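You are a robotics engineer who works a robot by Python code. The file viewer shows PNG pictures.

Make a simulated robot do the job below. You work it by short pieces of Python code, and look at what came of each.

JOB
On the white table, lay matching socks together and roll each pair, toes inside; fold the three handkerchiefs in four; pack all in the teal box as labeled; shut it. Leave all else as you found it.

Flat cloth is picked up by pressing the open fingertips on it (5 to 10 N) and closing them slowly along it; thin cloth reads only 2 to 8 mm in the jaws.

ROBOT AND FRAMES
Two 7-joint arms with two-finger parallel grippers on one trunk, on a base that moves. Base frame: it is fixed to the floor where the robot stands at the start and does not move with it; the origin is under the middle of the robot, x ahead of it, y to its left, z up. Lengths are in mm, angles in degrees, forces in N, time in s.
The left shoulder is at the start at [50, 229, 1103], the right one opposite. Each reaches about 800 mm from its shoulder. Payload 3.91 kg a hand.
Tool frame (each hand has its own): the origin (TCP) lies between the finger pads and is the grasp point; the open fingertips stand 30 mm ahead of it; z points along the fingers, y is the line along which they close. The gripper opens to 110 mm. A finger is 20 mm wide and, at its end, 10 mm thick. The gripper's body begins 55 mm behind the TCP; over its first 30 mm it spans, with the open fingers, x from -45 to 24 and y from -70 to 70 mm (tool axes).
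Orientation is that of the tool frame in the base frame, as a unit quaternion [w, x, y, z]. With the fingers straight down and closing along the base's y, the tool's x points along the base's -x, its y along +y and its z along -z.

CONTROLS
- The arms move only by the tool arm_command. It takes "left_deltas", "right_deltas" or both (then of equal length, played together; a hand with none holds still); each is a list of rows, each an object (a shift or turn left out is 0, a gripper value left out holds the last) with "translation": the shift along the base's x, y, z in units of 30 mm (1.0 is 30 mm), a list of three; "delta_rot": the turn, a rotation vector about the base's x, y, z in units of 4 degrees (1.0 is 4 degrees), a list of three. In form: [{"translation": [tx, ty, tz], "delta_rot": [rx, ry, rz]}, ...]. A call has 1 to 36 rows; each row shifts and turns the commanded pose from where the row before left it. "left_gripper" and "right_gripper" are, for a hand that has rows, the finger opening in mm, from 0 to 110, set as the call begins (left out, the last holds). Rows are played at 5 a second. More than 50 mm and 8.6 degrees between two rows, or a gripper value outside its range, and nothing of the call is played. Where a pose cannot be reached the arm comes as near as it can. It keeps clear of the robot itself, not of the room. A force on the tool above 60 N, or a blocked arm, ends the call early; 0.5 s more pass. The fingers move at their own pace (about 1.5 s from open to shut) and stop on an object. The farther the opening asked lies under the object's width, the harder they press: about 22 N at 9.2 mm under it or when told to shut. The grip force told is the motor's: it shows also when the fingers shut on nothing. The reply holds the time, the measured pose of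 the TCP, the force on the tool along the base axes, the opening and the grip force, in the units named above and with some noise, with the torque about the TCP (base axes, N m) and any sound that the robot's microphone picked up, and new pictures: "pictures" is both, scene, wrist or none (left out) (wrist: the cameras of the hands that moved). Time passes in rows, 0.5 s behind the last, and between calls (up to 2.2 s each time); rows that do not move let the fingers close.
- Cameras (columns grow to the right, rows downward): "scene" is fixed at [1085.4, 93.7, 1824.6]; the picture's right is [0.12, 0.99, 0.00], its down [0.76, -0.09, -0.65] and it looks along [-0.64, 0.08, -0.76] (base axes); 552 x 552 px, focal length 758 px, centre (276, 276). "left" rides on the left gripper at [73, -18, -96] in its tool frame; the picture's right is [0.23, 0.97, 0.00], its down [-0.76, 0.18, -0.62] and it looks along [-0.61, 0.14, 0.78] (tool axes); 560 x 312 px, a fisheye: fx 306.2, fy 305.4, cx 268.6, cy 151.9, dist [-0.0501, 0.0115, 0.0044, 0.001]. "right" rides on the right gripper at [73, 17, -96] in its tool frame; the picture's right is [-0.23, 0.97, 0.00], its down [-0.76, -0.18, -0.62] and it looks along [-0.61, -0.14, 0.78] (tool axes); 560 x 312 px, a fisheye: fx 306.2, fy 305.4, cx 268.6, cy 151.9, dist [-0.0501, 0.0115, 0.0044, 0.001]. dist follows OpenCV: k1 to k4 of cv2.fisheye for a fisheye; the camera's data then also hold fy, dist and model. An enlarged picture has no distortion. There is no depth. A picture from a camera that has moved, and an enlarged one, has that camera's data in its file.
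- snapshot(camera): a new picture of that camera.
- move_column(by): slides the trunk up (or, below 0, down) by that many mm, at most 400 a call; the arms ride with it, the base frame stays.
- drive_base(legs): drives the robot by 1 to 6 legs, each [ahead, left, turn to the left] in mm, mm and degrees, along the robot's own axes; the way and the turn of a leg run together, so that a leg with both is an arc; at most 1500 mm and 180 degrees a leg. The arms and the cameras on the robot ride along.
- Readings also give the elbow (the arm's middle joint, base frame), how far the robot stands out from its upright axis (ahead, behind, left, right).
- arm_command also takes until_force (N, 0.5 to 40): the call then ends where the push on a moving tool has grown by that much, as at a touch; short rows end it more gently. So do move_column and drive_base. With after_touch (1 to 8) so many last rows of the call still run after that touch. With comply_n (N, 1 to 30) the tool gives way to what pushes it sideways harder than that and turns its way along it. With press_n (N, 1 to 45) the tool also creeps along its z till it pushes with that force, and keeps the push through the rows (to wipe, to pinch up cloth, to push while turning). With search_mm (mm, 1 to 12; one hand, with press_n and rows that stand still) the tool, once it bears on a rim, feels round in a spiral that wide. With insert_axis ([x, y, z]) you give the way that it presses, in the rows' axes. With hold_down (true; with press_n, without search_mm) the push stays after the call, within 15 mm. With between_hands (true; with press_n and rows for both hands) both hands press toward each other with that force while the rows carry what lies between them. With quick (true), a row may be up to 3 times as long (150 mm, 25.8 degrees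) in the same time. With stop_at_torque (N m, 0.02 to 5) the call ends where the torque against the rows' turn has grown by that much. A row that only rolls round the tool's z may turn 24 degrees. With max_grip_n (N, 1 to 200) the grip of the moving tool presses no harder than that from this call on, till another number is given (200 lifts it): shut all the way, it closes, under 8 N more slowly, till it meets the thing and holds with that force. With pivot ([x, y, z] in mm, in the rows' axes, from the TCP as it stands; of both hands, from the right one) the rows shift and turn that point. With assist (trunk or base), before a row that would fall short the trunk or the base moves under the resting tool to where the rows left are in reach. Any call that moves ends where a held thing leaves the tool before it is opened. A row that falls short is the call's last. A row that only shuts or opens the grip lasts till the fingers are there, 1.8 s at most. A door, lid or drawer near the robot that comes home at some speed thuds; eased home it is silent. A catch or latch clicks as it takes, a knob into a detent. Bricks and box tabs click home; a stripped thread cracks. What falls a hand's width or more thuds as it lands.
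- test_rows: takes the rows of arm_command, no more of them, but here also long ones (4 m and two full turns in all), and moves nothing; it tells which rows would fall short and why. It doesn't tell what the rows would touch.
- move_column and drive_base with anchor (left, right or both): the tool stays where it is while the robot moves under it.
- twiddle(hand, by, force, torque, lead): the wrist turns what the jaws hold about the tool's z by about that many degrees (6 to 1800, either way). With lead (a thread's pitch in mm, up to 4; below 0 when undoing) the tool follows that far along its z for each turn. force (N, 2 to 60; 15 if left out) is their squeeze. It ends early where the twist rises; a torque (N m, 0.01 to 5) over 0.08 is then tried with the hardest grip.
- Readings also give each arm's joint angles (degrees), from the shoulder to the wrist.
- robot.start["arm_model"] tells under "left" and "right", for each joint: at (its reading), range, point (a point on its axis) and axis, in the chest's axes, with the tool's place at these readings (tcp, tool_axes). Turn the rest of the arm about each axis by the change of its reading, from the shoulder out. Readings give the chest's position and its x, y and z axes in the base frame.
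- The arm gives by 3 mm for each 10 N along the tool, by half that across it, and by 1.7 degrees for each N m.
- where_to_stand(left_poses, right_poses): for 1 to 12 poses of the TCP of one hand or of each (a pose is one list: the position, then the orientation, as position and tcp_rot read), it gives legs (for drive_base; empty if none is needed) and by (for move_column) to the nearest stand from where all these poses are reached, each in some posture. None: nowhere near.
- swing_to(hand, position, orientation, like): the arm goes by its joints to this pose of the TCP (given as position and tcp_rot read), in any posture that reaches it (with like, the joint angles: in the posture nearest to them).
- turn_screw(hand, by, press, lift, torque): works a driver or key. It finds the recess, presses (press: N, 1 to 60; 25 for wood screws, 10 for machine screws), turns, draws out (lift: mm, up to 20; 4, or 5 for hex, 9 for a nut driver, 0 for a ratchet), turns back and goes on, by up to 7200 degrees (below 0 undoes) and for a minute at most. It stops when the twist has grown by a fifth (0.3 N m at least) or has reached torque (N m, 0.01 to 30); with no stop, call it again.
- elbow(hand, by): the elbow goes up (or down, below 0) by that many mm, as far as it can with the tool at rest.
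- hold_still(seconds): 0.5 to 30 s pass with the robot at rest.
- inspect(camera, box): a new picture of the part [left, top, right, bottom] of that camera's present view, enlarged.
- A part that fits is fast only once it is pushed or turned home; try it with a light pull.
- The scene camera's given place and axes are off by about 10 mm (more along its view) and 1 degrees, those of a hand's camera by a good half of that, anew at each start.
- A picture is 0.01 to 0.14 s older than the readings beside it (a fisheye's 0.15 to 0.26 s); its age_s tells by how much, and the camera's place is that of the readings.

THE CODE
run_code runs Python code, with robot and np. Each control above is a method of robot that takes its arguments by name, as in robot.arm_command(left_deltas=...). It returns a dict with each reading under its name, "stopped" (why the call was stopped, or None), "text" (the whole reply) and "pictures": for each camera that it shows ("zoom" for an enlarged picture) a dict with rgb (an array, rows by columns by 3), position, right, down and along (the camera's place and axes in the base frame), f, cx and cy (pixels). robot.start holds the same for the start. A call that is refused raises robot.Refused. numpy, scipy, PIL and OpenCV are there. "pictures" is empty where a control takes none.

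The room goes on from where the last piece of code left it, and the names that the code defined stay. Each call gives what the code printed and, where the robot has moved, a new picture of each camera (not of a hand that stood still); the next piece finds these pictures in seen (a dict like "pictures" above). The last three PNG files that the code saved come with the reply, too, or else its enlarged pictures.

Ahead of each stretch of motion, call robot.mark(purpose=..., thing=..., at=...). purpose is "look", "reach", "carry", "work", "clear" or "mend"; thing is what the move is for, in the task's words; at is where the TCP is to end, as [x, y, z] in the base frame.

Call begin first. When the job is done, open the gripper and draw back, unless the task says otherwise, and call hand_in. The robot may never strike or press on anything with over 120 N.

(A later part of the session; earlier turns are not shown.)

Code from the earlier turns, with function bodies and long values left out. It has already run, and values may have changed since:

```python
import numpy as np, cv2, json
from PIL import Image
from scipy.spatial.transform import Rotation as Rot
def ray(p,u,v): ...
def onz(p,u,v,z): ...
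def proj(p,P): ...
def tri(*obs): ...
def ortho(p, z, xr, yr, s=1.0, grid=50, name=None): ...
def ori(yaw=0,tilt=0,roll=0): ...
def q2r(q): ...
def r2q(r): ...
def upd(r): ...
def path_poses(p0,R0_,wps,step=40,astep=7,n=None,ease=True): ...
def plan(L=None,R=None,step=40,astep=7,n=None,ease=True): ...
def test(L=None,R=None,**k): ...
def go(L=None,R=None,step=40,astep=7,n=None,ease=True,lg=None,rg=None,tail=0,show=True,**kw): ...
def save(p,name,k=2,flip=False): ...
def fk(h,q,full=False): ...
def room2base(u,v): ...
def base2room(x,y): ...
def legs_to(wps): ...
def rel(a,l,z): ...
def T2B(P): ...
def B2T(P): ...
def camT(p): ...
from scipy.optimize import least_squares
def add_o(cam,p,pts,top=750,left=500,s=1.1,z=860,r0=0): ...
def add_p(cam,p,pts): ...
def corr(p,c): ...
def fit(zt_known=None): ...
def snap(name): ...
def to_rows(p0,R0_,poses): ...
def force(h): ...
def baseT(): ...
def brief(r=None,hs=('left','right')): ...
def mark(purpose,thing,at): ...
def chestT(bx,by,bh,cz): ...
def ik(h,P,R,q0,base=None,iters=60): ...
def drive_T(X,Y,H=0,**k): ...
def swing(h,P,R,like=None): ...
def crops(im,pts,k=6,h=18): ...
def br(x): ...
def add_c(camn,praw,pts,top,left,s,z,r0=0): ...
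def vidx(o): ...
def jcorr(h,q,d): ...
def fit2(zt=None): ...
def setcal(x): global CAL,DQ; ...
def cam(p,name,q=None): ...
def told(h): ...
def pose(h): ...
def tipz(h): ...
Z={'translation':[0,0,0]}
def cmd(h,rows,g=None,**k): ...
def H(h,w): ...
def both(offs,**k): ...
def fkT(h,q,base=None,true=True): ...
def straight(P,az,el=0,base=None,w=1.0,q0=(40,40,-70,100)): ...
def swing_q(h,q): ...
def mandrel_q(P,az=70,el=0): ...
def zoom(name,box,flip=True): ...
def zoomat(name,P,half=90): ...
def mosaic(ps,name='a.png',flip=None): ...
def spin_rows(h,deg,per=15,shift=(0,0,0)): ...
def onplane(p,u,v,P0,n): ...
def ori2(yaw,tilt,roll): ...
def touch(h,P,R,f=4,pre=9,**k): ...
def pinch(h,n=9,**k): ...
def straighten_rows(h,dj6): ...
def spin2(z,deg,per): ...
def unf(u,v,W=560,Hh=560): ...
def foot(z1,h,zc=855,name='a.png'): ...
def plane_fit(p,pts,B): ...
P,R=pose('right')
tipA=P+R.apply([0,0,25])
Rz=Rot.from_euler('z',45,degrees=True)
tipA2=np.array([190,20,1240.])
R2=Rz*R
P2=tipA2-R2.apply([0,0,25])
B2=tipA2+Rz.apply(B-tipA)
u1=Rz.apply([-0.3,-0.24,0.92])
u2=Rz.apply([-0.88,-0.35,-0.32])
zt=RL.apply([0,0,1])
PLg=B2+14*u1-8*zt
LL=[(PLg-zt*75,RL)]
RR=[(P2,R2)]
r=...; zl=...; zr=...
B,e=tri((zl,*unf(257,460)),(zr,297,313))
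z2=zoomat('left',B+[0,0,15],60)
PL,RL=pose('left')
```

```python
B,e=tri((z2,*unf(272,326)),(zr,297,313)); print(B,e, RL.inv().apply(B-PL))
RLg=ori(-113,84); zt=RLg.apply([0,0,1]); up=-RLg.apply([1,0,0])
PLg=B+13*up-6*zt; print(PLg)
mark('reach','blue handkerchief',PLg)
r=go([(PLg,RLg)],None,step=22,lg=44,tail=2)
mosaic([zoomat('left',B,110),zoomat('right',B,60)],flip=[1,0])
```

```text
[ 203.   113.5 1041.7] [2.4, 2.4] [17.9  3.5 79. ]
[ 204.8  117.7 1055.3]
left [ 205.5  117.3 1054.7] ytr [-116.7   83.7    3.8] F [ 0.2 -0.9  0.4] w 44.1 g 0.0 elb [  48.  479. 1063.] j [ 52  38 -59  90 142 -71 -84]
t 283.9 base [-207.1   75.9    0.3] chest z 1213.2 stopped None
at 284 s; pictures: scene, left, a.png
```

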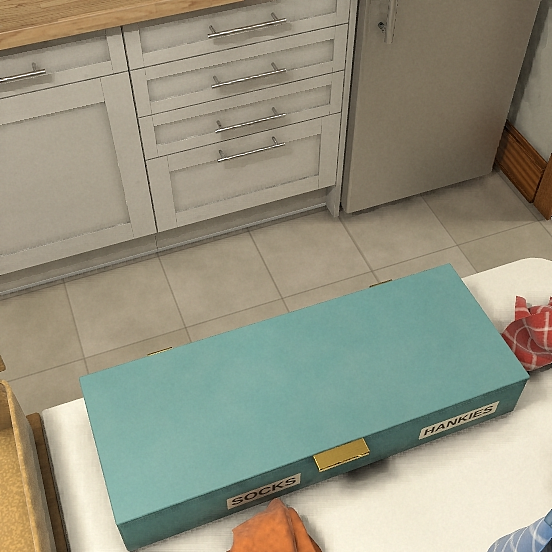

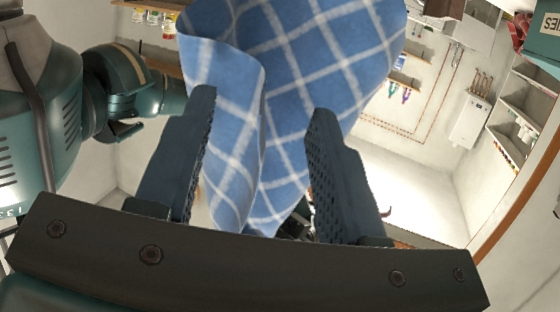

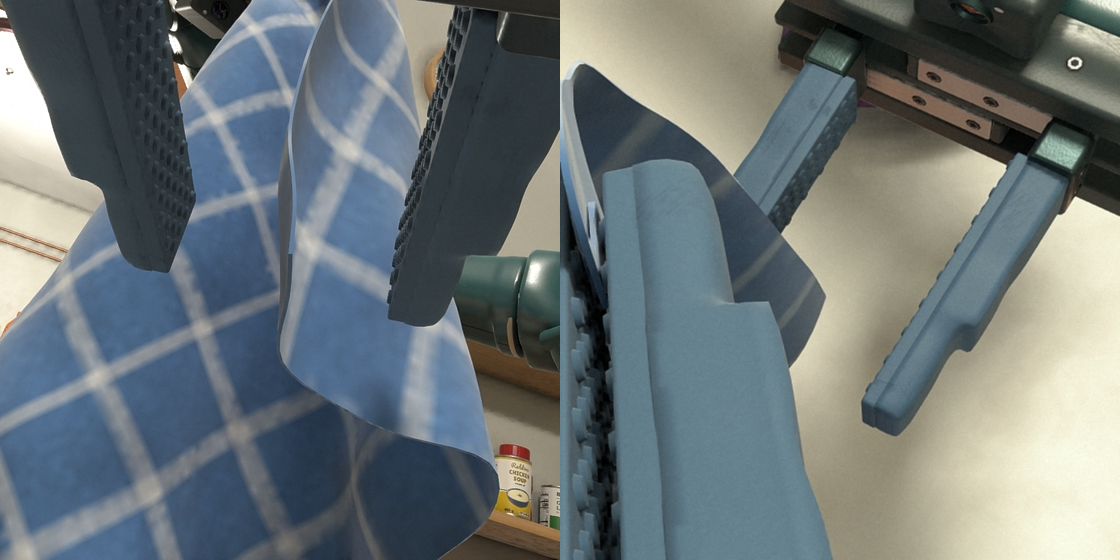

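```python
mark('work','blue handkerchief',PLg)
r=cmd('left',[Z]*2,g=0,max_grip_n=200); brief()
PL,RL=pose('left'); PR,RR_=pose('right')
print(np.linalg.norm(PL+RL.apply([0,0,15])-PR-RR_.apply([0,0,22])))
mosaic([zoomat('left',B,110),zoomat('right',B,60)],flip=[1,0])
```

```text
left [ 205.5  117.5 1054.7] ytr [-115.8   83.8    2.9] F [ 0.  -0.7  0.4] w 1.9 g 21.7 elb [  48.  479. 1063.] j [ 52  38 -59  90 142 -71 -84]
right [ 198.8   -0.4 1249.4] ytr [-68.3 -60.1   2.5] F [ 1.8 -0.7 -2. ] w 2.1 g 20.0 elb [  61. -372. 1262.] j [102  48 -83  99 151 -72 120]
t 285.2 base [-207.1   75.9    0.3] chest z 1213.2 stopped None
204.47521570794342
at 286 s; pictures: scene, left, a.png
```

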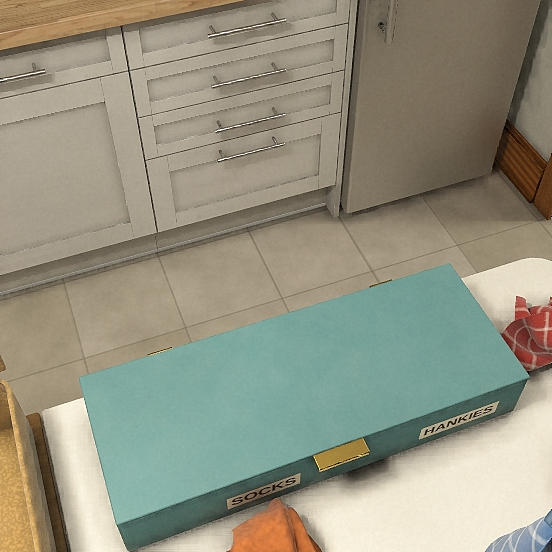

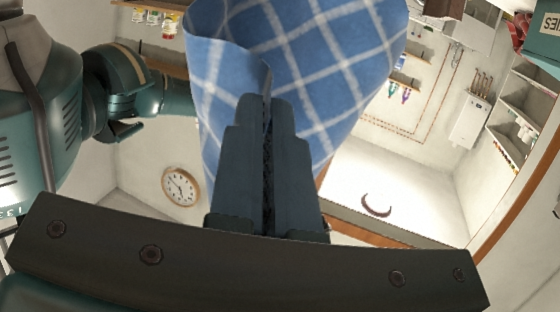

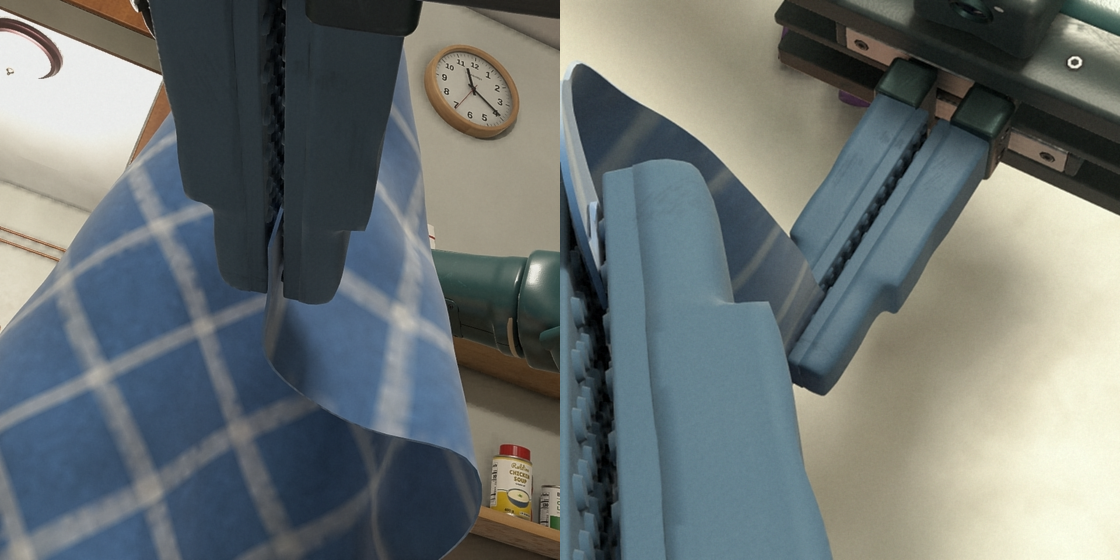

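```python
GO={'left':np.array([0,0,15.]),'right':np.array([0,0,22.])}   # grip points in the tool frames
def gp(h):
    P,R=pose(h); return P+R.apply(GO[h])
def tcp_for(h,G,R): return np.array(G,float)-R.apply(GO[h])
def slerp(Ra,Rb,f): return Rot.from_rotvec(f*(Rb*Ra.inv()).as_rotvec())*Ra
def two_arc(mid,vec,RLt,RRt,n=4):
    gl,gr=gp('left'),gp('right'); m0=(gl+gr)/2; v0=gl-gr; Rl,Rr=pose('left')[1],pose('right')[1]; vec=np.array(vec,float); L=[];Rw=[]
    for f in np.linspace(0,1,n+1)[1:]:
        v=(1-f)*v0/np.linalg.norm(v0)+f*vec/np.linalg.norm(vec); v*=((1-f)*np.linalg.norm(v0)+f*np.linalg.norm(vec))/np.linalg.norm(v); m=m0+f*(np.array(mid,float)-m0)
        a,b=slerp(Rl,RLt,f),slerp(Rr,RRt,f); L.append((tcp_for('left',m+v/2,a),a)); Rw.append((tcp_for('right',m-v/2,b),b))
    return L,Rw
RLh=ori(-90,15); RRh=ori(-90,-57)
LL,RR=two_arc([250,140,1125],[0,200,0],RLh,RRh)
r=test(LL,RR)
if 'every' in r['text']:
    mark('work','blue handkerchief',RR[-1][0])
    r=go(LL,RR,step=25,astep=6,tail=5)
    save(snap('left')['raw'],'a.png',2,True);save(snap('right')['raw'],'b.png',2)
```

```text
13 rows: every row is in reach
left [ 248.2  243.4 1140.7] ytr [-89.6  15.2  -0.7] F [ 0.2 -0.4 -0.2] w 1.9 g 21.5 elb [  70.  513. 1234.] j [ 95  46 -76 100 105 -94 -34]
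right [ 250.5   20.1 1136.6] ytr [-89.8 -57.2   0.3] F [ 2.1 -0.7 -1.3] w 2.1 g 20.3 elb [  63. -374. 1230.] j [ 95  49 -92 104 135 -48 129]
t 290.1 base [-207.1   75.9    0.3] chest z 1210.9 stopped None
at 290 s; pictures: scene, right, left, a.png, b.png
```

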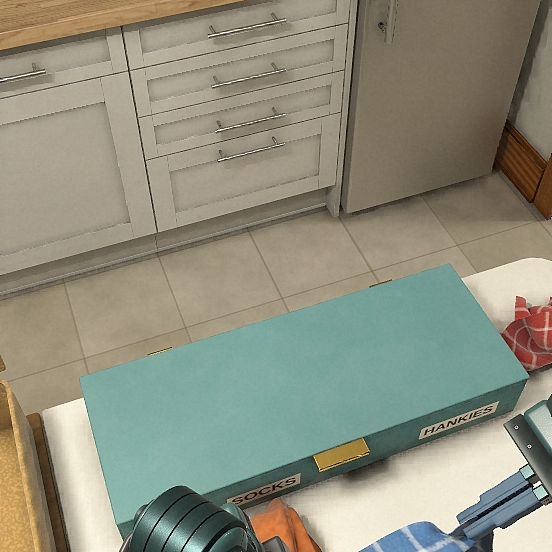

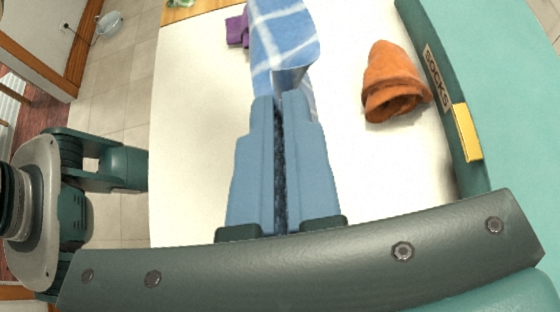

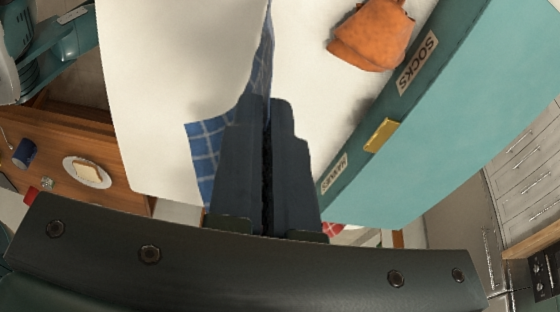

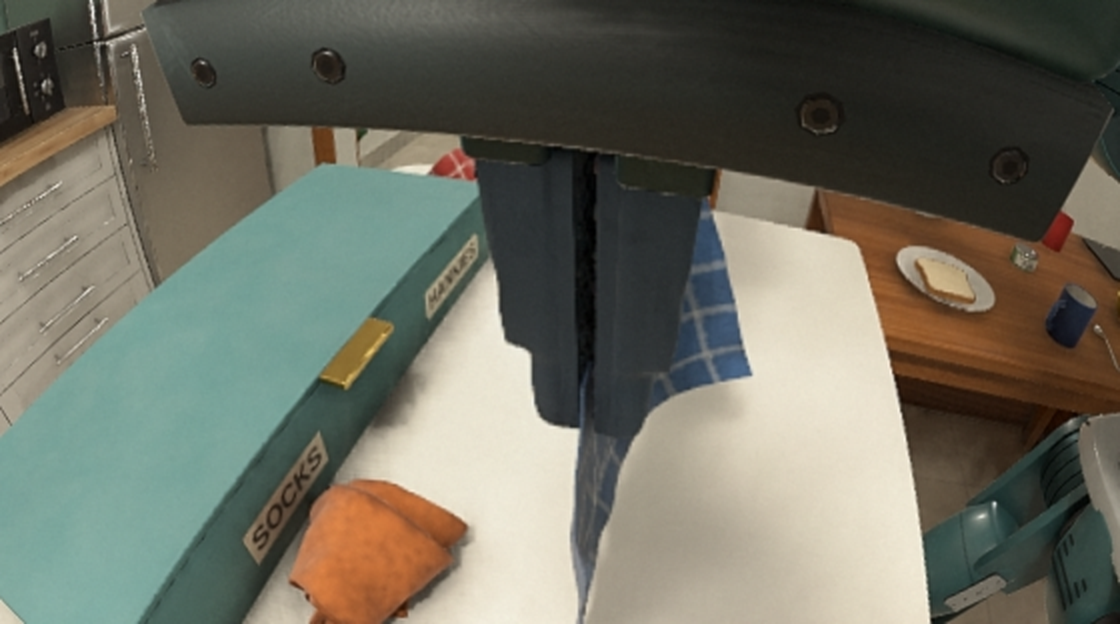

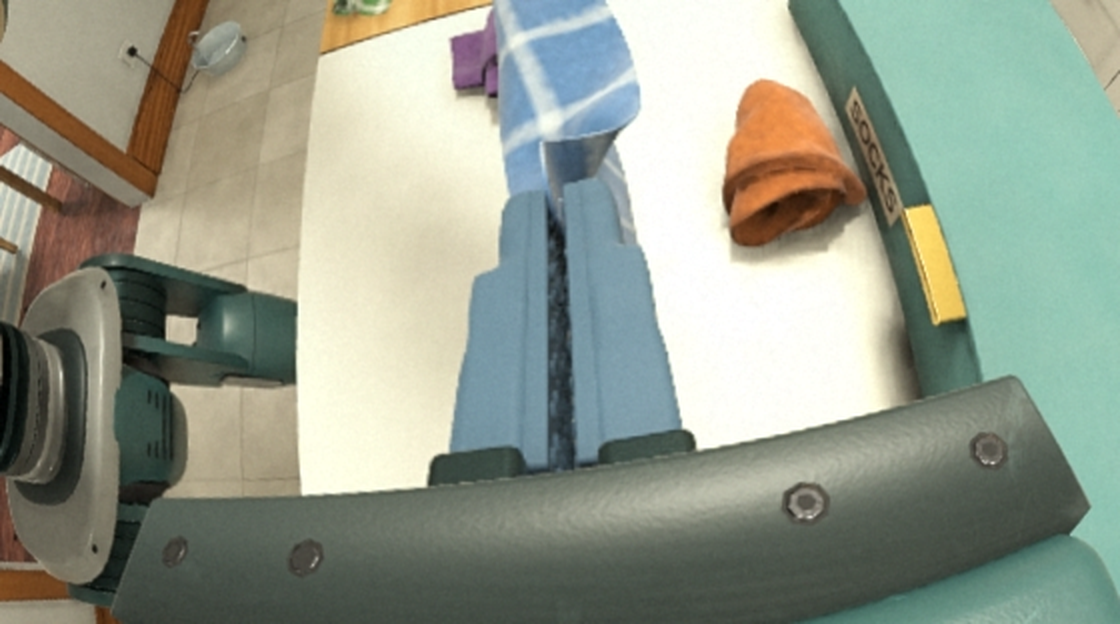

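```python
def two_line(pts,half,RLs=None,RRs=None):
    L=[];Rw=[]
    for i,p in enumerate(pts):
        a=RLs[i] if isinstance(RLs,list) else RLs; b=RRs[i] if isinstance(RRs,list) else RRs; p=np.array(p,float)
        L.append((tcp_for('left',p+[0,half,0],a),a)); Rw.append((tcp_for('right',p-[0,half,0],b),b))
    return L,Rw
L1_,R1_=two_line([(100,140,1110)],102,RLh,RRh)
L2_,R2_=two_line([(105,140,1075),(160,140,1020),(250,140,945),(330,140,895)],102,RLh,RRh)
r=test(L1_+L2_,R1_+R2_)
if 'every' in r['text']:
    mark('work','blue handkerchief',R2_[-1][0])
    r=go(L1_,R1_,step=25,tail=2)
    r=go(L2_,R2_,step=20,tail=2)
    a=ortho(snap('left'),856,(50,400),(-50,330),1.6); b=ortho(snap('right'),856,(50,400),(-50,330),1.6); Image.fromarray(np.hstack([a,b])).save('a.png')
```

```text
15 rows: every row is in reach
left [ 100.4  245.1 1123.6] ytr [-89.8  15.1  -0.2] F [ 0.4 -0.2 -0.2] w 1.9 g 21.4 elb [   6.  566. 1230.] j [ 94  61 -72 134 110 -89 -15]
right [ 100.1   20.8 1122.7] ytr [-90.3 -57.1  -0.9] F [ 2.2 -0.7 -1.7] w 2.1 g 20.7 elb [   1. -421. 1240.] j [101  63 -99 138 120 -35 150]
t 292.3 base [-207.    75.9    0.3] chest z 1213.2 stopped None
left [329.1 248.2 908.9] ytr [-90.   14.7   0.1] F [ 0.2 -0.5 -0.2] w 1.9 g 21.6 elb [  91.  471. 1138.] j [ 73  36 -85  77  89 -72 -52]
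right [330.6  16.9 904.3] ytr [-90.3 -56.4   0.4] F [ 2.2 -0.4 -1.6] w 2.1 g 20.9 elb [  95. -303. 1107.] j [ 67  32 -90  69 137 -49  96]
t 297.3 base [-207.1   75.9    0.3] chest z 1212.9 stopped None
at 298 s; pictures: scene, right, left, a.png
```

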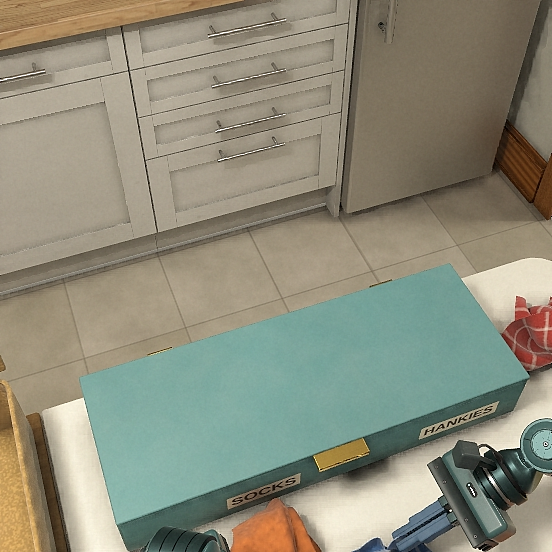

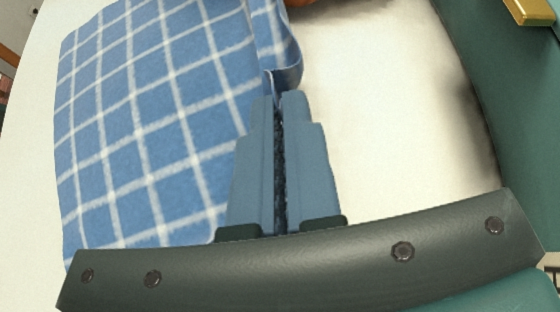

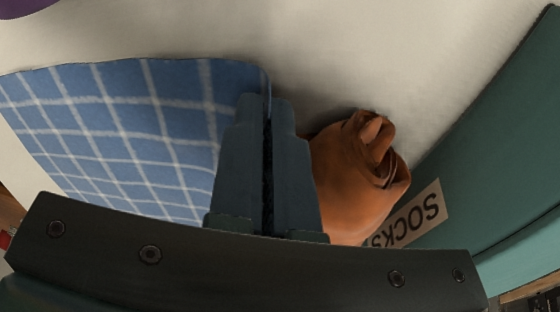

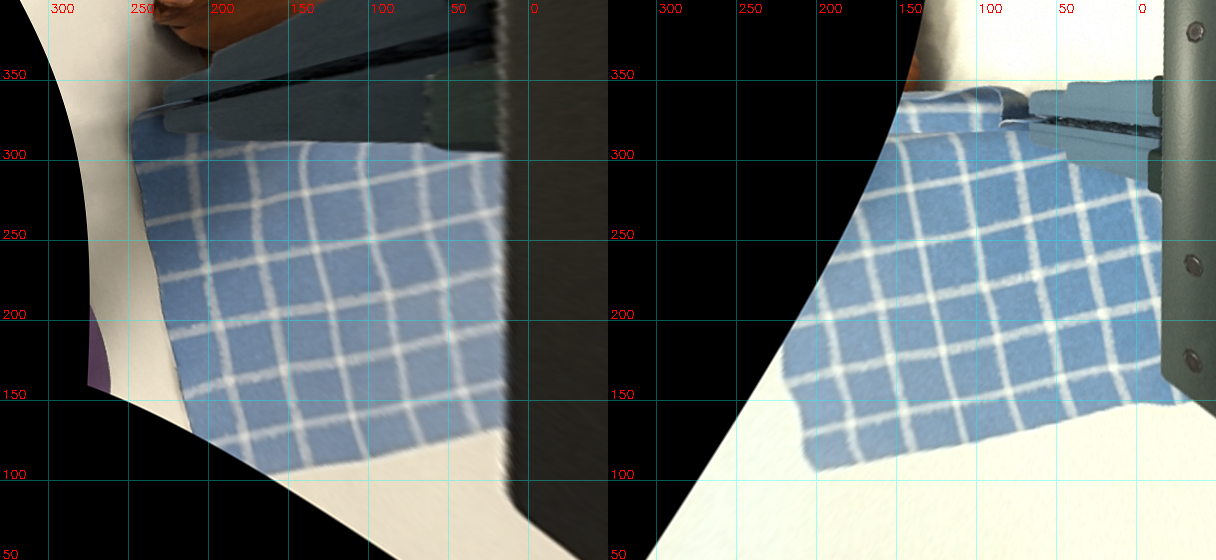

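```python
mark('clear','blue handkerchief',[235,-60,1010])
L2_,R2_=two_line([(328,140,880)],102,RLh,RRh)
r=go(L2_,R2_,step=10,ease=False,show=False)
r=go([(None,None)],[(None,None)],n=2,lg=50,rg=50,ease=False,show=False)
PL,RL=pose('left'); PR,RR_=pose('right')
LL=[(PL+[-3,12,50],RL),([225,262,1010],ori(-90,0))]; RR=[(PR+[0,-45,40],RR_),([270,-40,1010],ori(-90,-50))]
test(LL,RR)
r=go(LL,RR,step=30,tail=3,lg=110,rg=110)
a=ortho(snap('left'),856,(50,430),(-70,330),1.5); b=ortho(snap('right'),856,(50,430),(-70,330),1.5); Image.fromarray(np.hstack([a,b])).save('a.png')
```

```text
6 rows: every row is in reach
left [ 224.8  261.  1010.2] ytr [-90.   -0.3   0.1] F [0.1 0.2 0.2] w 109.6 g 0.1 elb [  69.  514. 1199.] j [ 86  46 -88 110  87 -90 -28]
right [ 269.6  -38.4 1012.2] ytr [-90.5 -50.6  -0.4] F [ 2.2 -1.  -1.2] w 109.8 g 0.1 elb [  51. -385. 1184.] j [ 83  51 -95  97 129 -50 116]
t 302.1 base [-207.    75.9    0.3] chest z 1212.6 stopped None
at 302 s; pictures: scene, right, left, a.png
```

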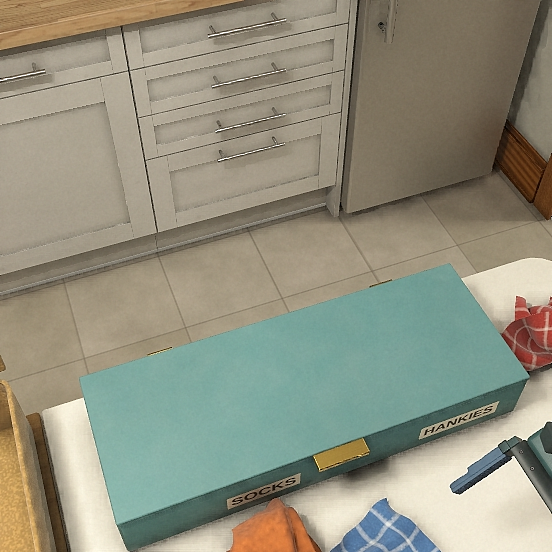

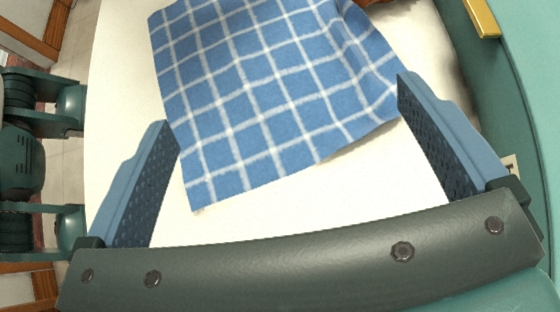

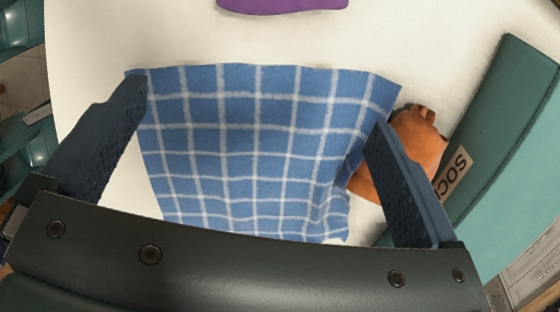

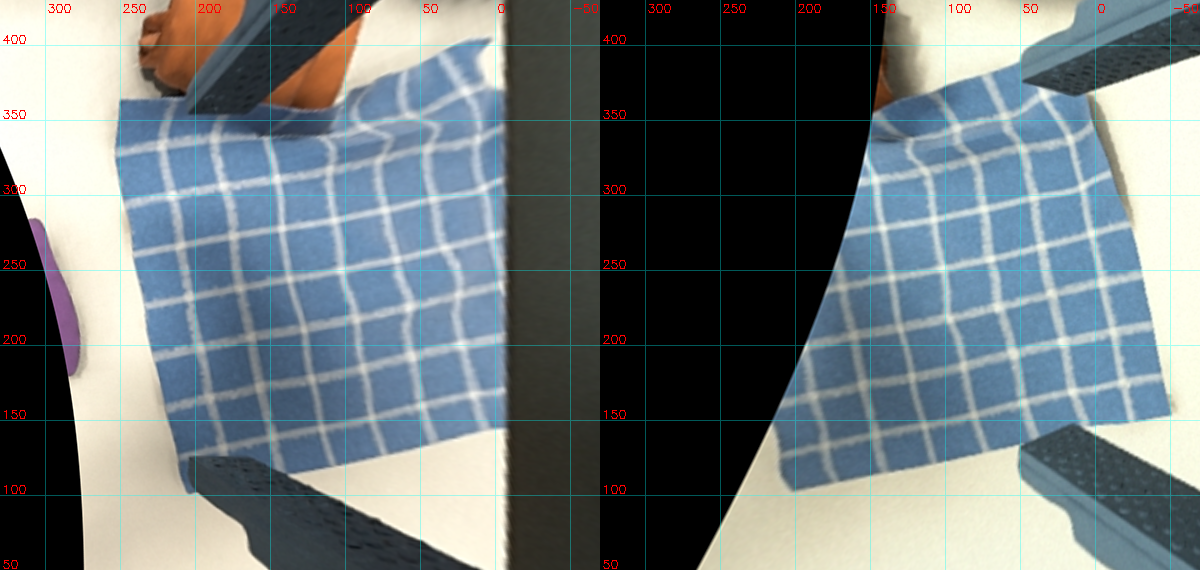

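```python
C=np.array([102,203,0.]); D=np.array([153,-50,0.]); er=(D-C)/np.linalg.norm(D-C); ef=np.array([-er[1],er[0],0]); yw=np.degrees(np.arctan2(er[1],er[0]))
ML=C+130*ef+32*er+[0,0,886]; MR=D+130*ef-32*er+[0,0,885]; Rg=ori(yw,0); print(ML,MR,yw)
LL=[(ML+[0,10,60],Rg),(ML+[0,0,14],Rg)]; RR=[(MR+[0,-10,70],Rg),(MR+[0,0,14],Rg)]
r=test(LL,RR)
mark('reach','blue handkerchief',MR)
r=go(LL,RR,lg=46,rg=46,tail=2)
mosaic([foot(zoomat(h,pose(h)[0]-[0,0,35],156),h) for h in('left','right')])
```

```text
[235.8 197.3 886. ] [274.1   7.1 885. ] -78.60299194026267
11 rows: every row is in reach
left [236.7 197.7 899.8] ytr [-78.8  -0.2   0. ] F [0.1 0.2 0.2] w 45.8 g 0.2 elb [ 103.  457. 1145.] j [ 76  33 -94  99  76 -80 -12]
right [272.   11.1 898.3] ytr [-78.9  -0.1  -0.7] F [ 0.2 -0.   0.4] w 46.0 g 0.0 elb [ 146. -226. 1220.] j [  93   17 -118   85   97  -65  144]
t 304.8 base [-207.1   75.9    0.3] chest z 1212.6 stopped None
at 305 s; pictures: scene, right, left, a.png
```

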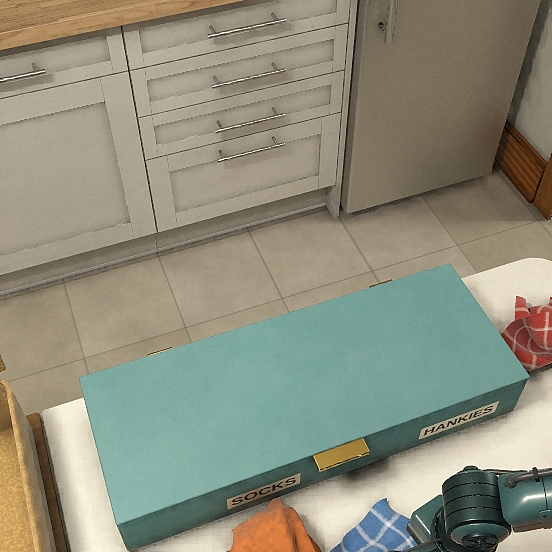

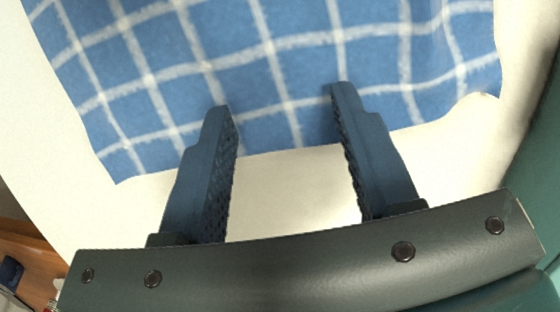

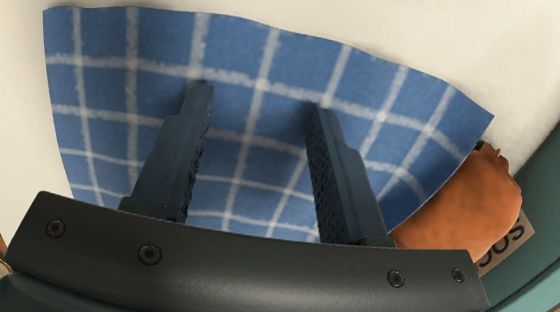

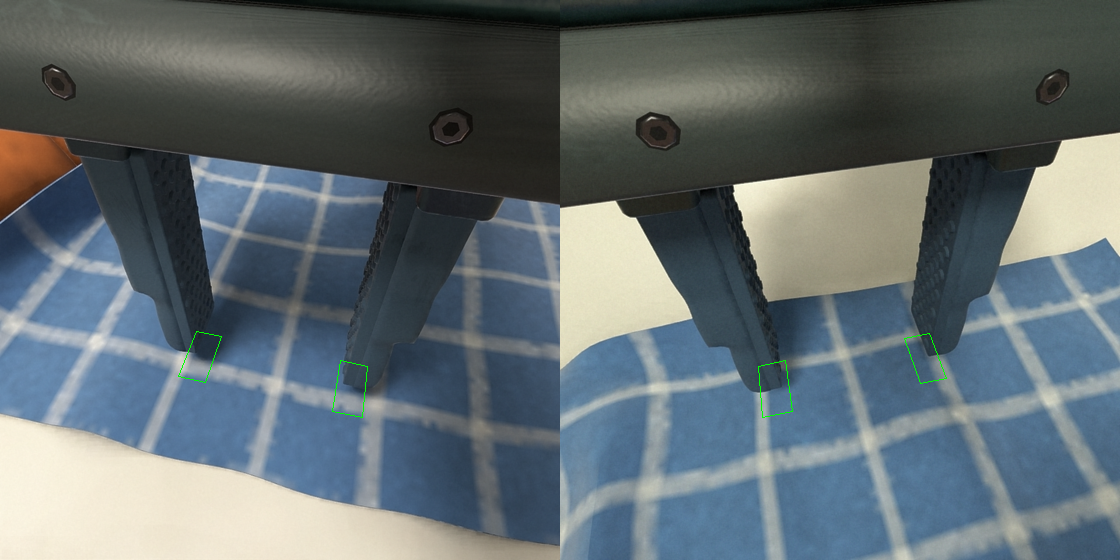

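```python
def pinch2(PLt,RLt,PRt,RRt,n=8):
    go([(PLt,RLt)],[(PRt,RRt)],step=6,ease=False,show=False)
    upd(robot.arm_command(left_deltas=[Z]*3,right_deltas=[Z]*3,press_n=n))
    r=upd(robot.arm_command(left_deltas=[Z]*4,right_deltas=[Z]*4,left_gripper=0,right_gripper=0,press_n=n)); brief(); return r
mark('work','blue handkerchief',MR)
r=pinch2(np.r_[ML[:2],886],Rg,np.r_[MR[:2]+[0,1],885],Rg)
mosaic([zoomat(h,pose(h)[0]-[0,0,25],156) for h in('left','right')])
```

```text
left [235.9 196.9 885.1] ytr [-78.5  -0.    0.4] F [1.  0.5 7.7] w 2.1 g 14.9 elb [ 102.  455. 1137.] j [ 74  33 -94  98  74 -79 -12]
right [274.7   8.8 882.6] ytr [-78.6   0.    0.3] F [-0.7 -0.6  8.1] w 2.1 g 14.5 elb [ 146. -225. 1210.] j [  91   16 -119   84   95  -63  144]
t 308.8 base [-207.1   75.9    0.3] chest z 1212.7 stopped None
at 309 s; pictures: scene, right, left, a.png
```

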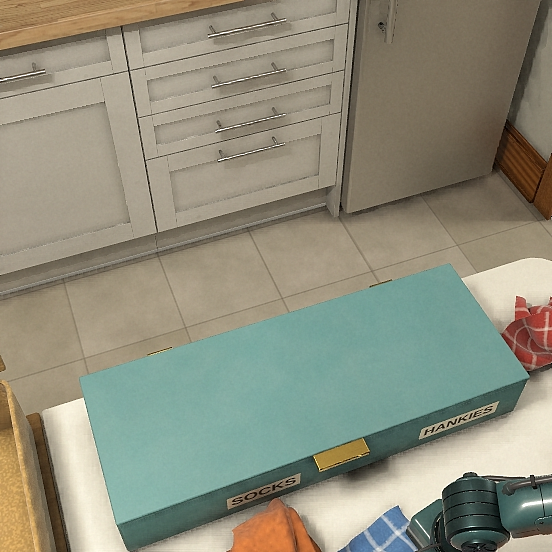

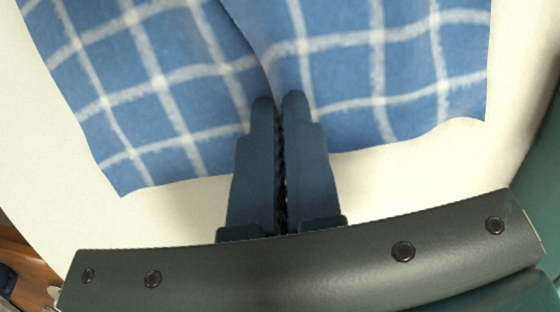

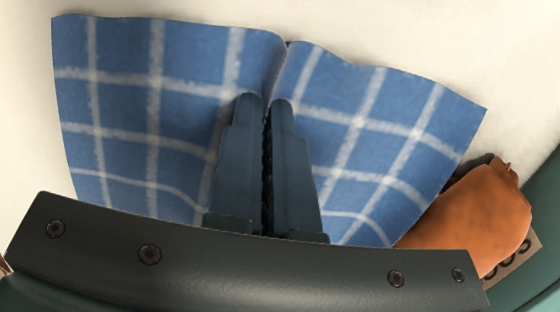

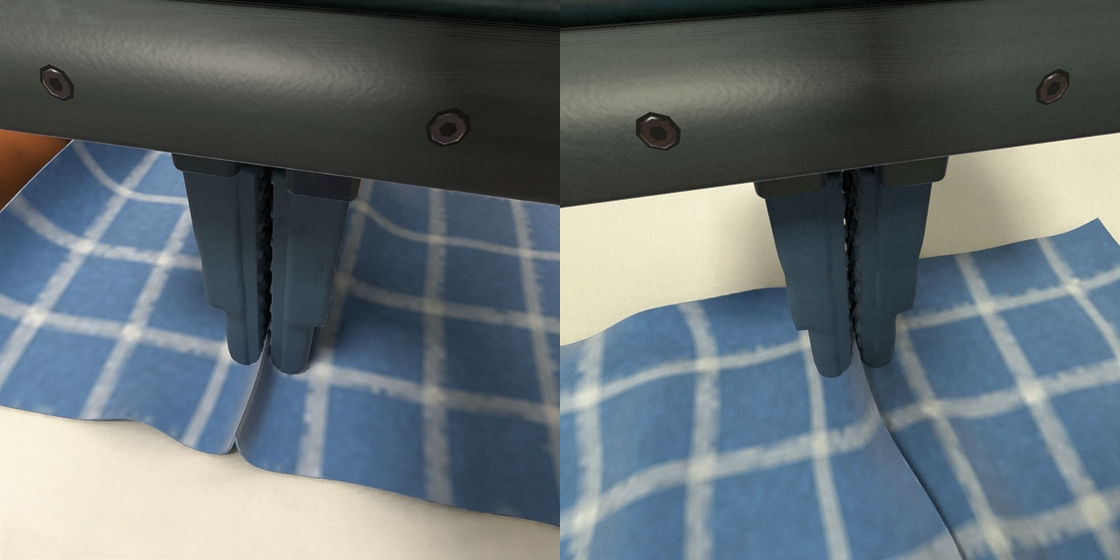

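```python
GO={'left':np.array([0,0,25.]),'right':np.array([0,0,25.])}
gl,gr=gp('left'),gp('right'); dist=np.linalg.norm(gl-gr); m=(gl+gr)/2; print(dist)
La=[(pose('left')[0]+[0,0,45],Rg)]; Ra=[(pose('right')[0]+[0,0,47],Rg)]
Lb,Rb=two_line([(280,125,995)],dist/2+0.5,ori(-90,0),ori(-90,0))
r=test(La+Lb,Ra+Rb)
mark('work','blue handkerchief',Rb[-1][0])
r=go(La+Lb,Ra+Rb,step=20,tail=4,lg=0,rg=0)
mosaic([zoomat(h,pose(h)[0]-[0,0,70],156) for h in('left','right')])
```

```text
192.14770463033943
5 rows: every row is in reach
left [ 279.3  221.7 1016.3] ytr [-90.2   0.3  -0.6] F [0.2 0.  0.2] w 2.1 g 14.9 elb [ 107.  464. 1199.] j [ 87  35 -87  94  88 -91 -32]
right [ 279.    28.  1017.2] ytr [-89.9  -0.4  -0.4] F [ 0.1 -0.1  0. ] w 2.1 g 14.9 elb [ 137. -227. 1281.] j [ 104   17 -111   86  106  -76  154]
t 311.7 base [-207.1   75.9    0.3] chest z 1213.2 stopped None
at 312 s; pictures: scene, right, left, a.png
```

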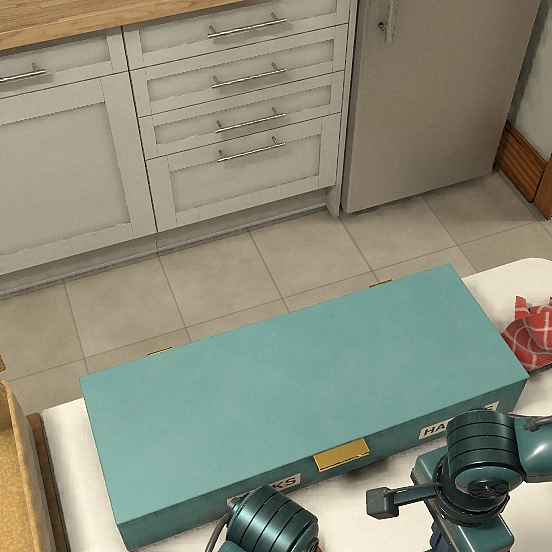

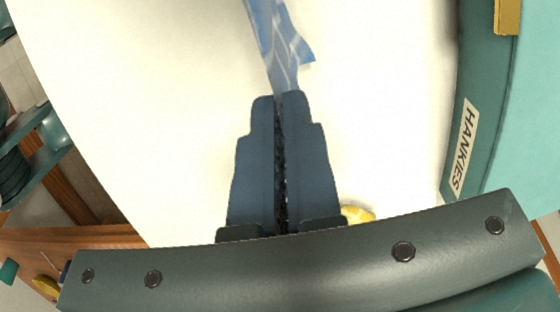

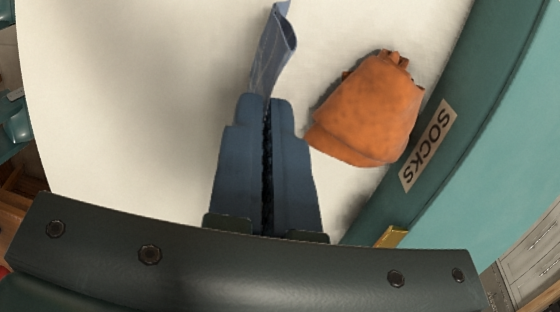

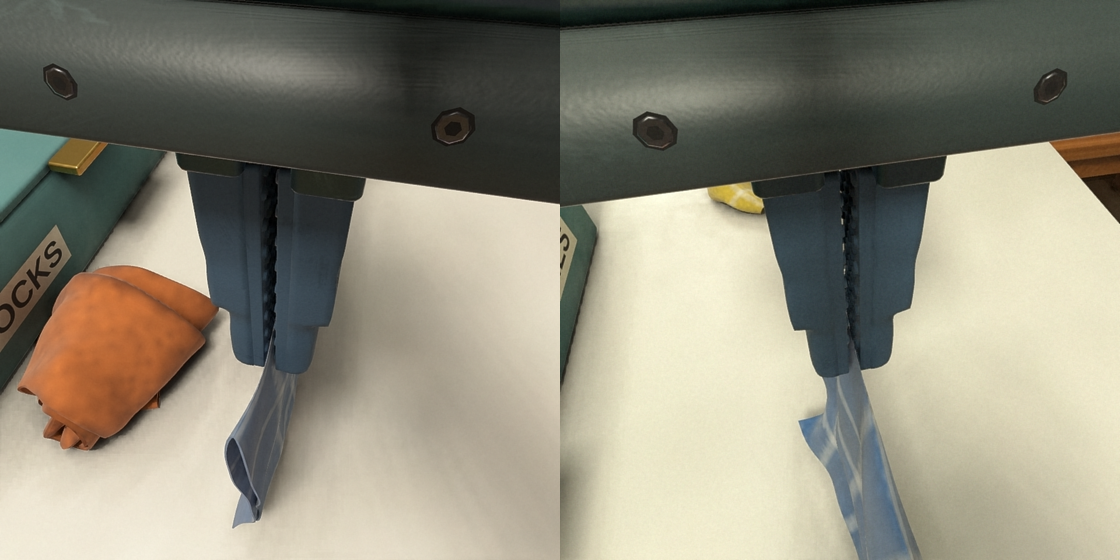

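```python
pts=[(272,125,968),(250,125,940),(205,125,900),(160,125,874)]; Rs=[ori2(-90,0,a) for a in(8,20,32,35)]
Lb,Rb=two_line(pts,dist/2+0.5,Rs,Rs)
r=test(Lb,Rb)
if 'every' in r['text']:
    mark('work','blue handkerchief',Rb[-1][0])
    r=go(Lb,Rb,step=14,astep=5,tail=2)
    a=ortho(snap('left'),857,(100,350),(-50,330),1.5); b=ortho(snap('right'),857,(100,350),(-50,330),1.5); Image.fromarray(np.hstack([a,b])).save('a.png')
```

```text
8 rows: every row is in reach
left [146.1 222.  893.5] ytr [-89.5  -0.8  35.1] F [-0.6  0.6 -0.8] w 2.1 g 14.6 elb [  50.  510. 1112.] j [  66   45 -106  136   18  -85   10]
right [145.2  26.3 892.6] ytr [-90.5   0.3  34.4] F [0.8 0.1 0. ] w 2.1 g 14.8 elb [  24. -265.  985.] j [  38   24  -79  126    8 -104  172]
t 316.6 base [-207.    75.9    0.3] chest z 1213.2 stopped None
at 317 s; pictures: scene, right, left, a.png
```

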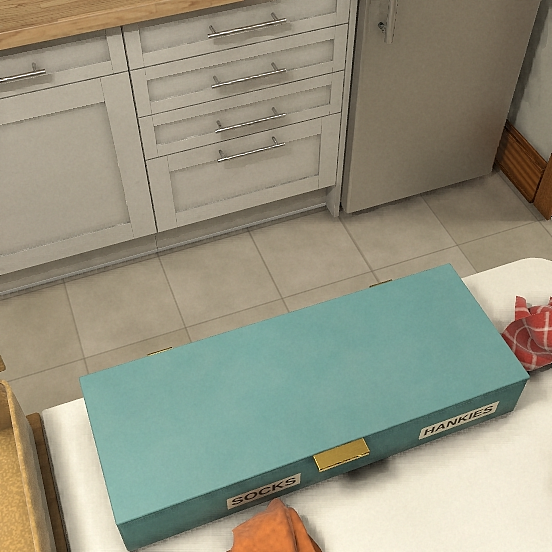

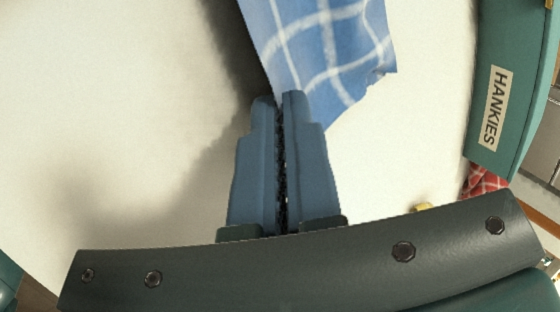

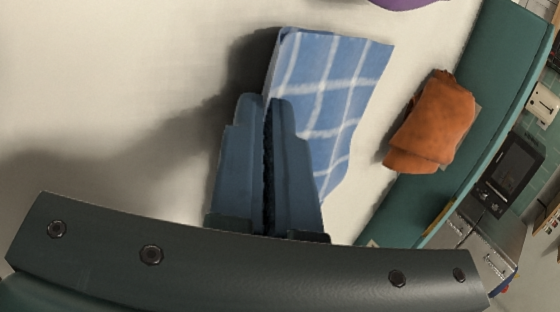

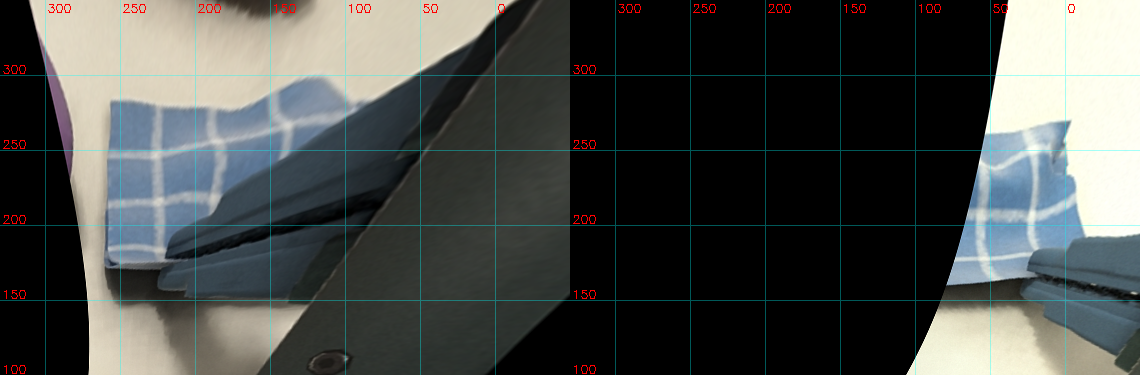

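```python
mark('clear','blue handkerchief',[150,110,1010])
r=go([(None,None)],[(None,None)],n=2,lg=22,rg=22,ease=False,show=False)
PL,RL=pose('left'); PR,RR_=pose('right')
LL=[(PL+[-22,0,35],RL),([150,330,1040],ori(-75,0))]; RR=[(PR+[-22,0,35],ori2(-85,0,32)),([150,110,1010],ori(0,0))]
r=test(LL,RR)
r=go(LL,RR,step=30,tail=3,lg=110,rg=110)
a=ortho(snap('left'),857,(100,350),(-50,300),2); b=ortho(snap('right'),857,(100,350),(-50,300),2); Image.fromarray(np.hstack([a,b])).save('a.png')
```

```text
17 rows: every row is in reach
left [ 149.6  328.8 1041. ] ytr [-74.8   0.8  -0. ] F [0.  0.1 0.2] w 109.8 g 0.1 elb [ -16.  579. 1210.] j [ 88  66 -84 127  92 -93 -15]
right [ 149.4  113.1 1011.3] ytr [-0.3  0.6  1.2] F [ 0.2 -0.   0.3] w 110.0 g 0.0 elb [ 146. -187. 1153.] j [  78   10  -81  105   80 -100   94]
t 322.0 base [-207.1   75.9    0.3] chest z 1213.7 stopped None
at 322 s; pictures: scene, right, left, a.png
```

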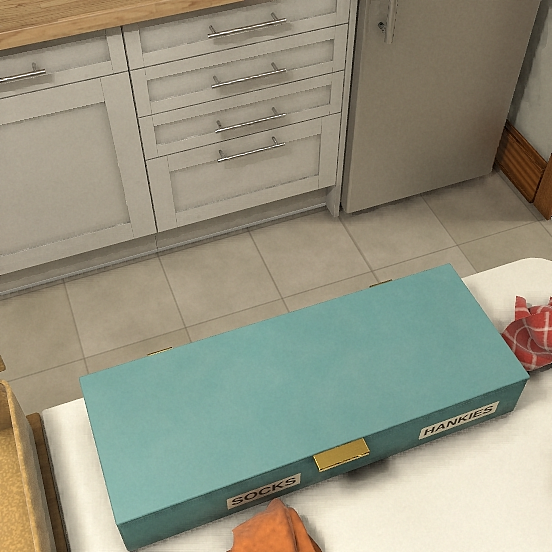

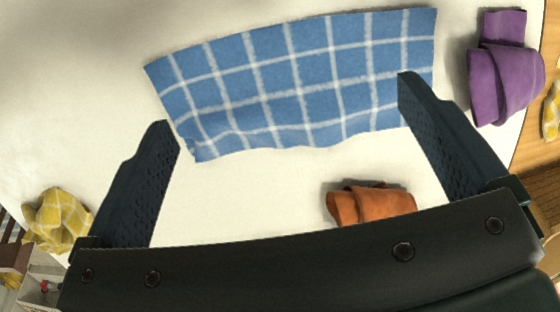

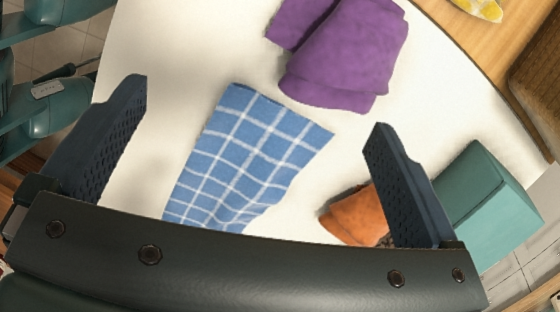

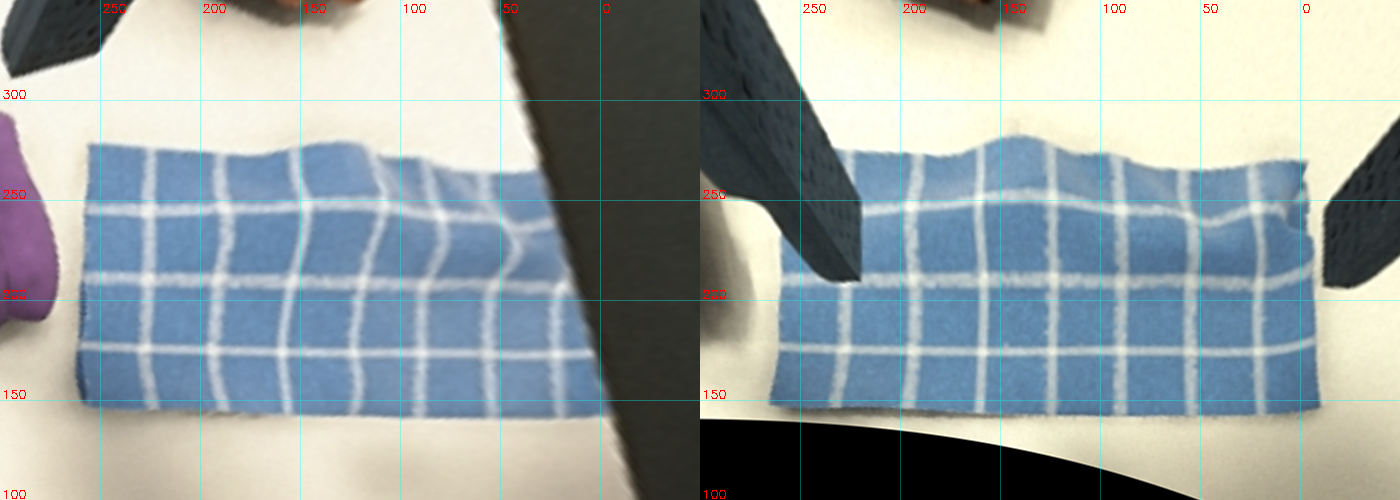

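```python
z0=zoomat('right',[210,20,857],100); z1=zoomat('left',[210,250,857],100)
Pm=np.array([207,126,885.]); Rg=ori(0,0)
mark('reach','blue handkerchief',Pm)
r=touch('right',Pm,Rg,pre=10,rg=46); print(tipz('right'),r['stopped'])
mark('work','blue handkerchief',Pm)
r=pinch('right',9)
mosaic([z0,z1,zoomat('right',Pm-[0,0,25],156)])
```

```text
852.6632693238844 stopped in row 4 (right hand): the force on the tool changed by as much as was asked; the commanded pose now lies on the row's line, as far along as the tool got
right [207.8 125.8 882.5] ytr [ 0.2 -0.1  0.4] F [-0.4 -0.1  8.8] w 5.0 g 4.0 elb [ 132. -164. 1101.] j [ 69   6 -90  84  69 -87  79]
t 331.4 base [-207.1   75.9    0.3] chest z 1213.0 stopped None
at 331 s; pictures: scene, right, a.png
```

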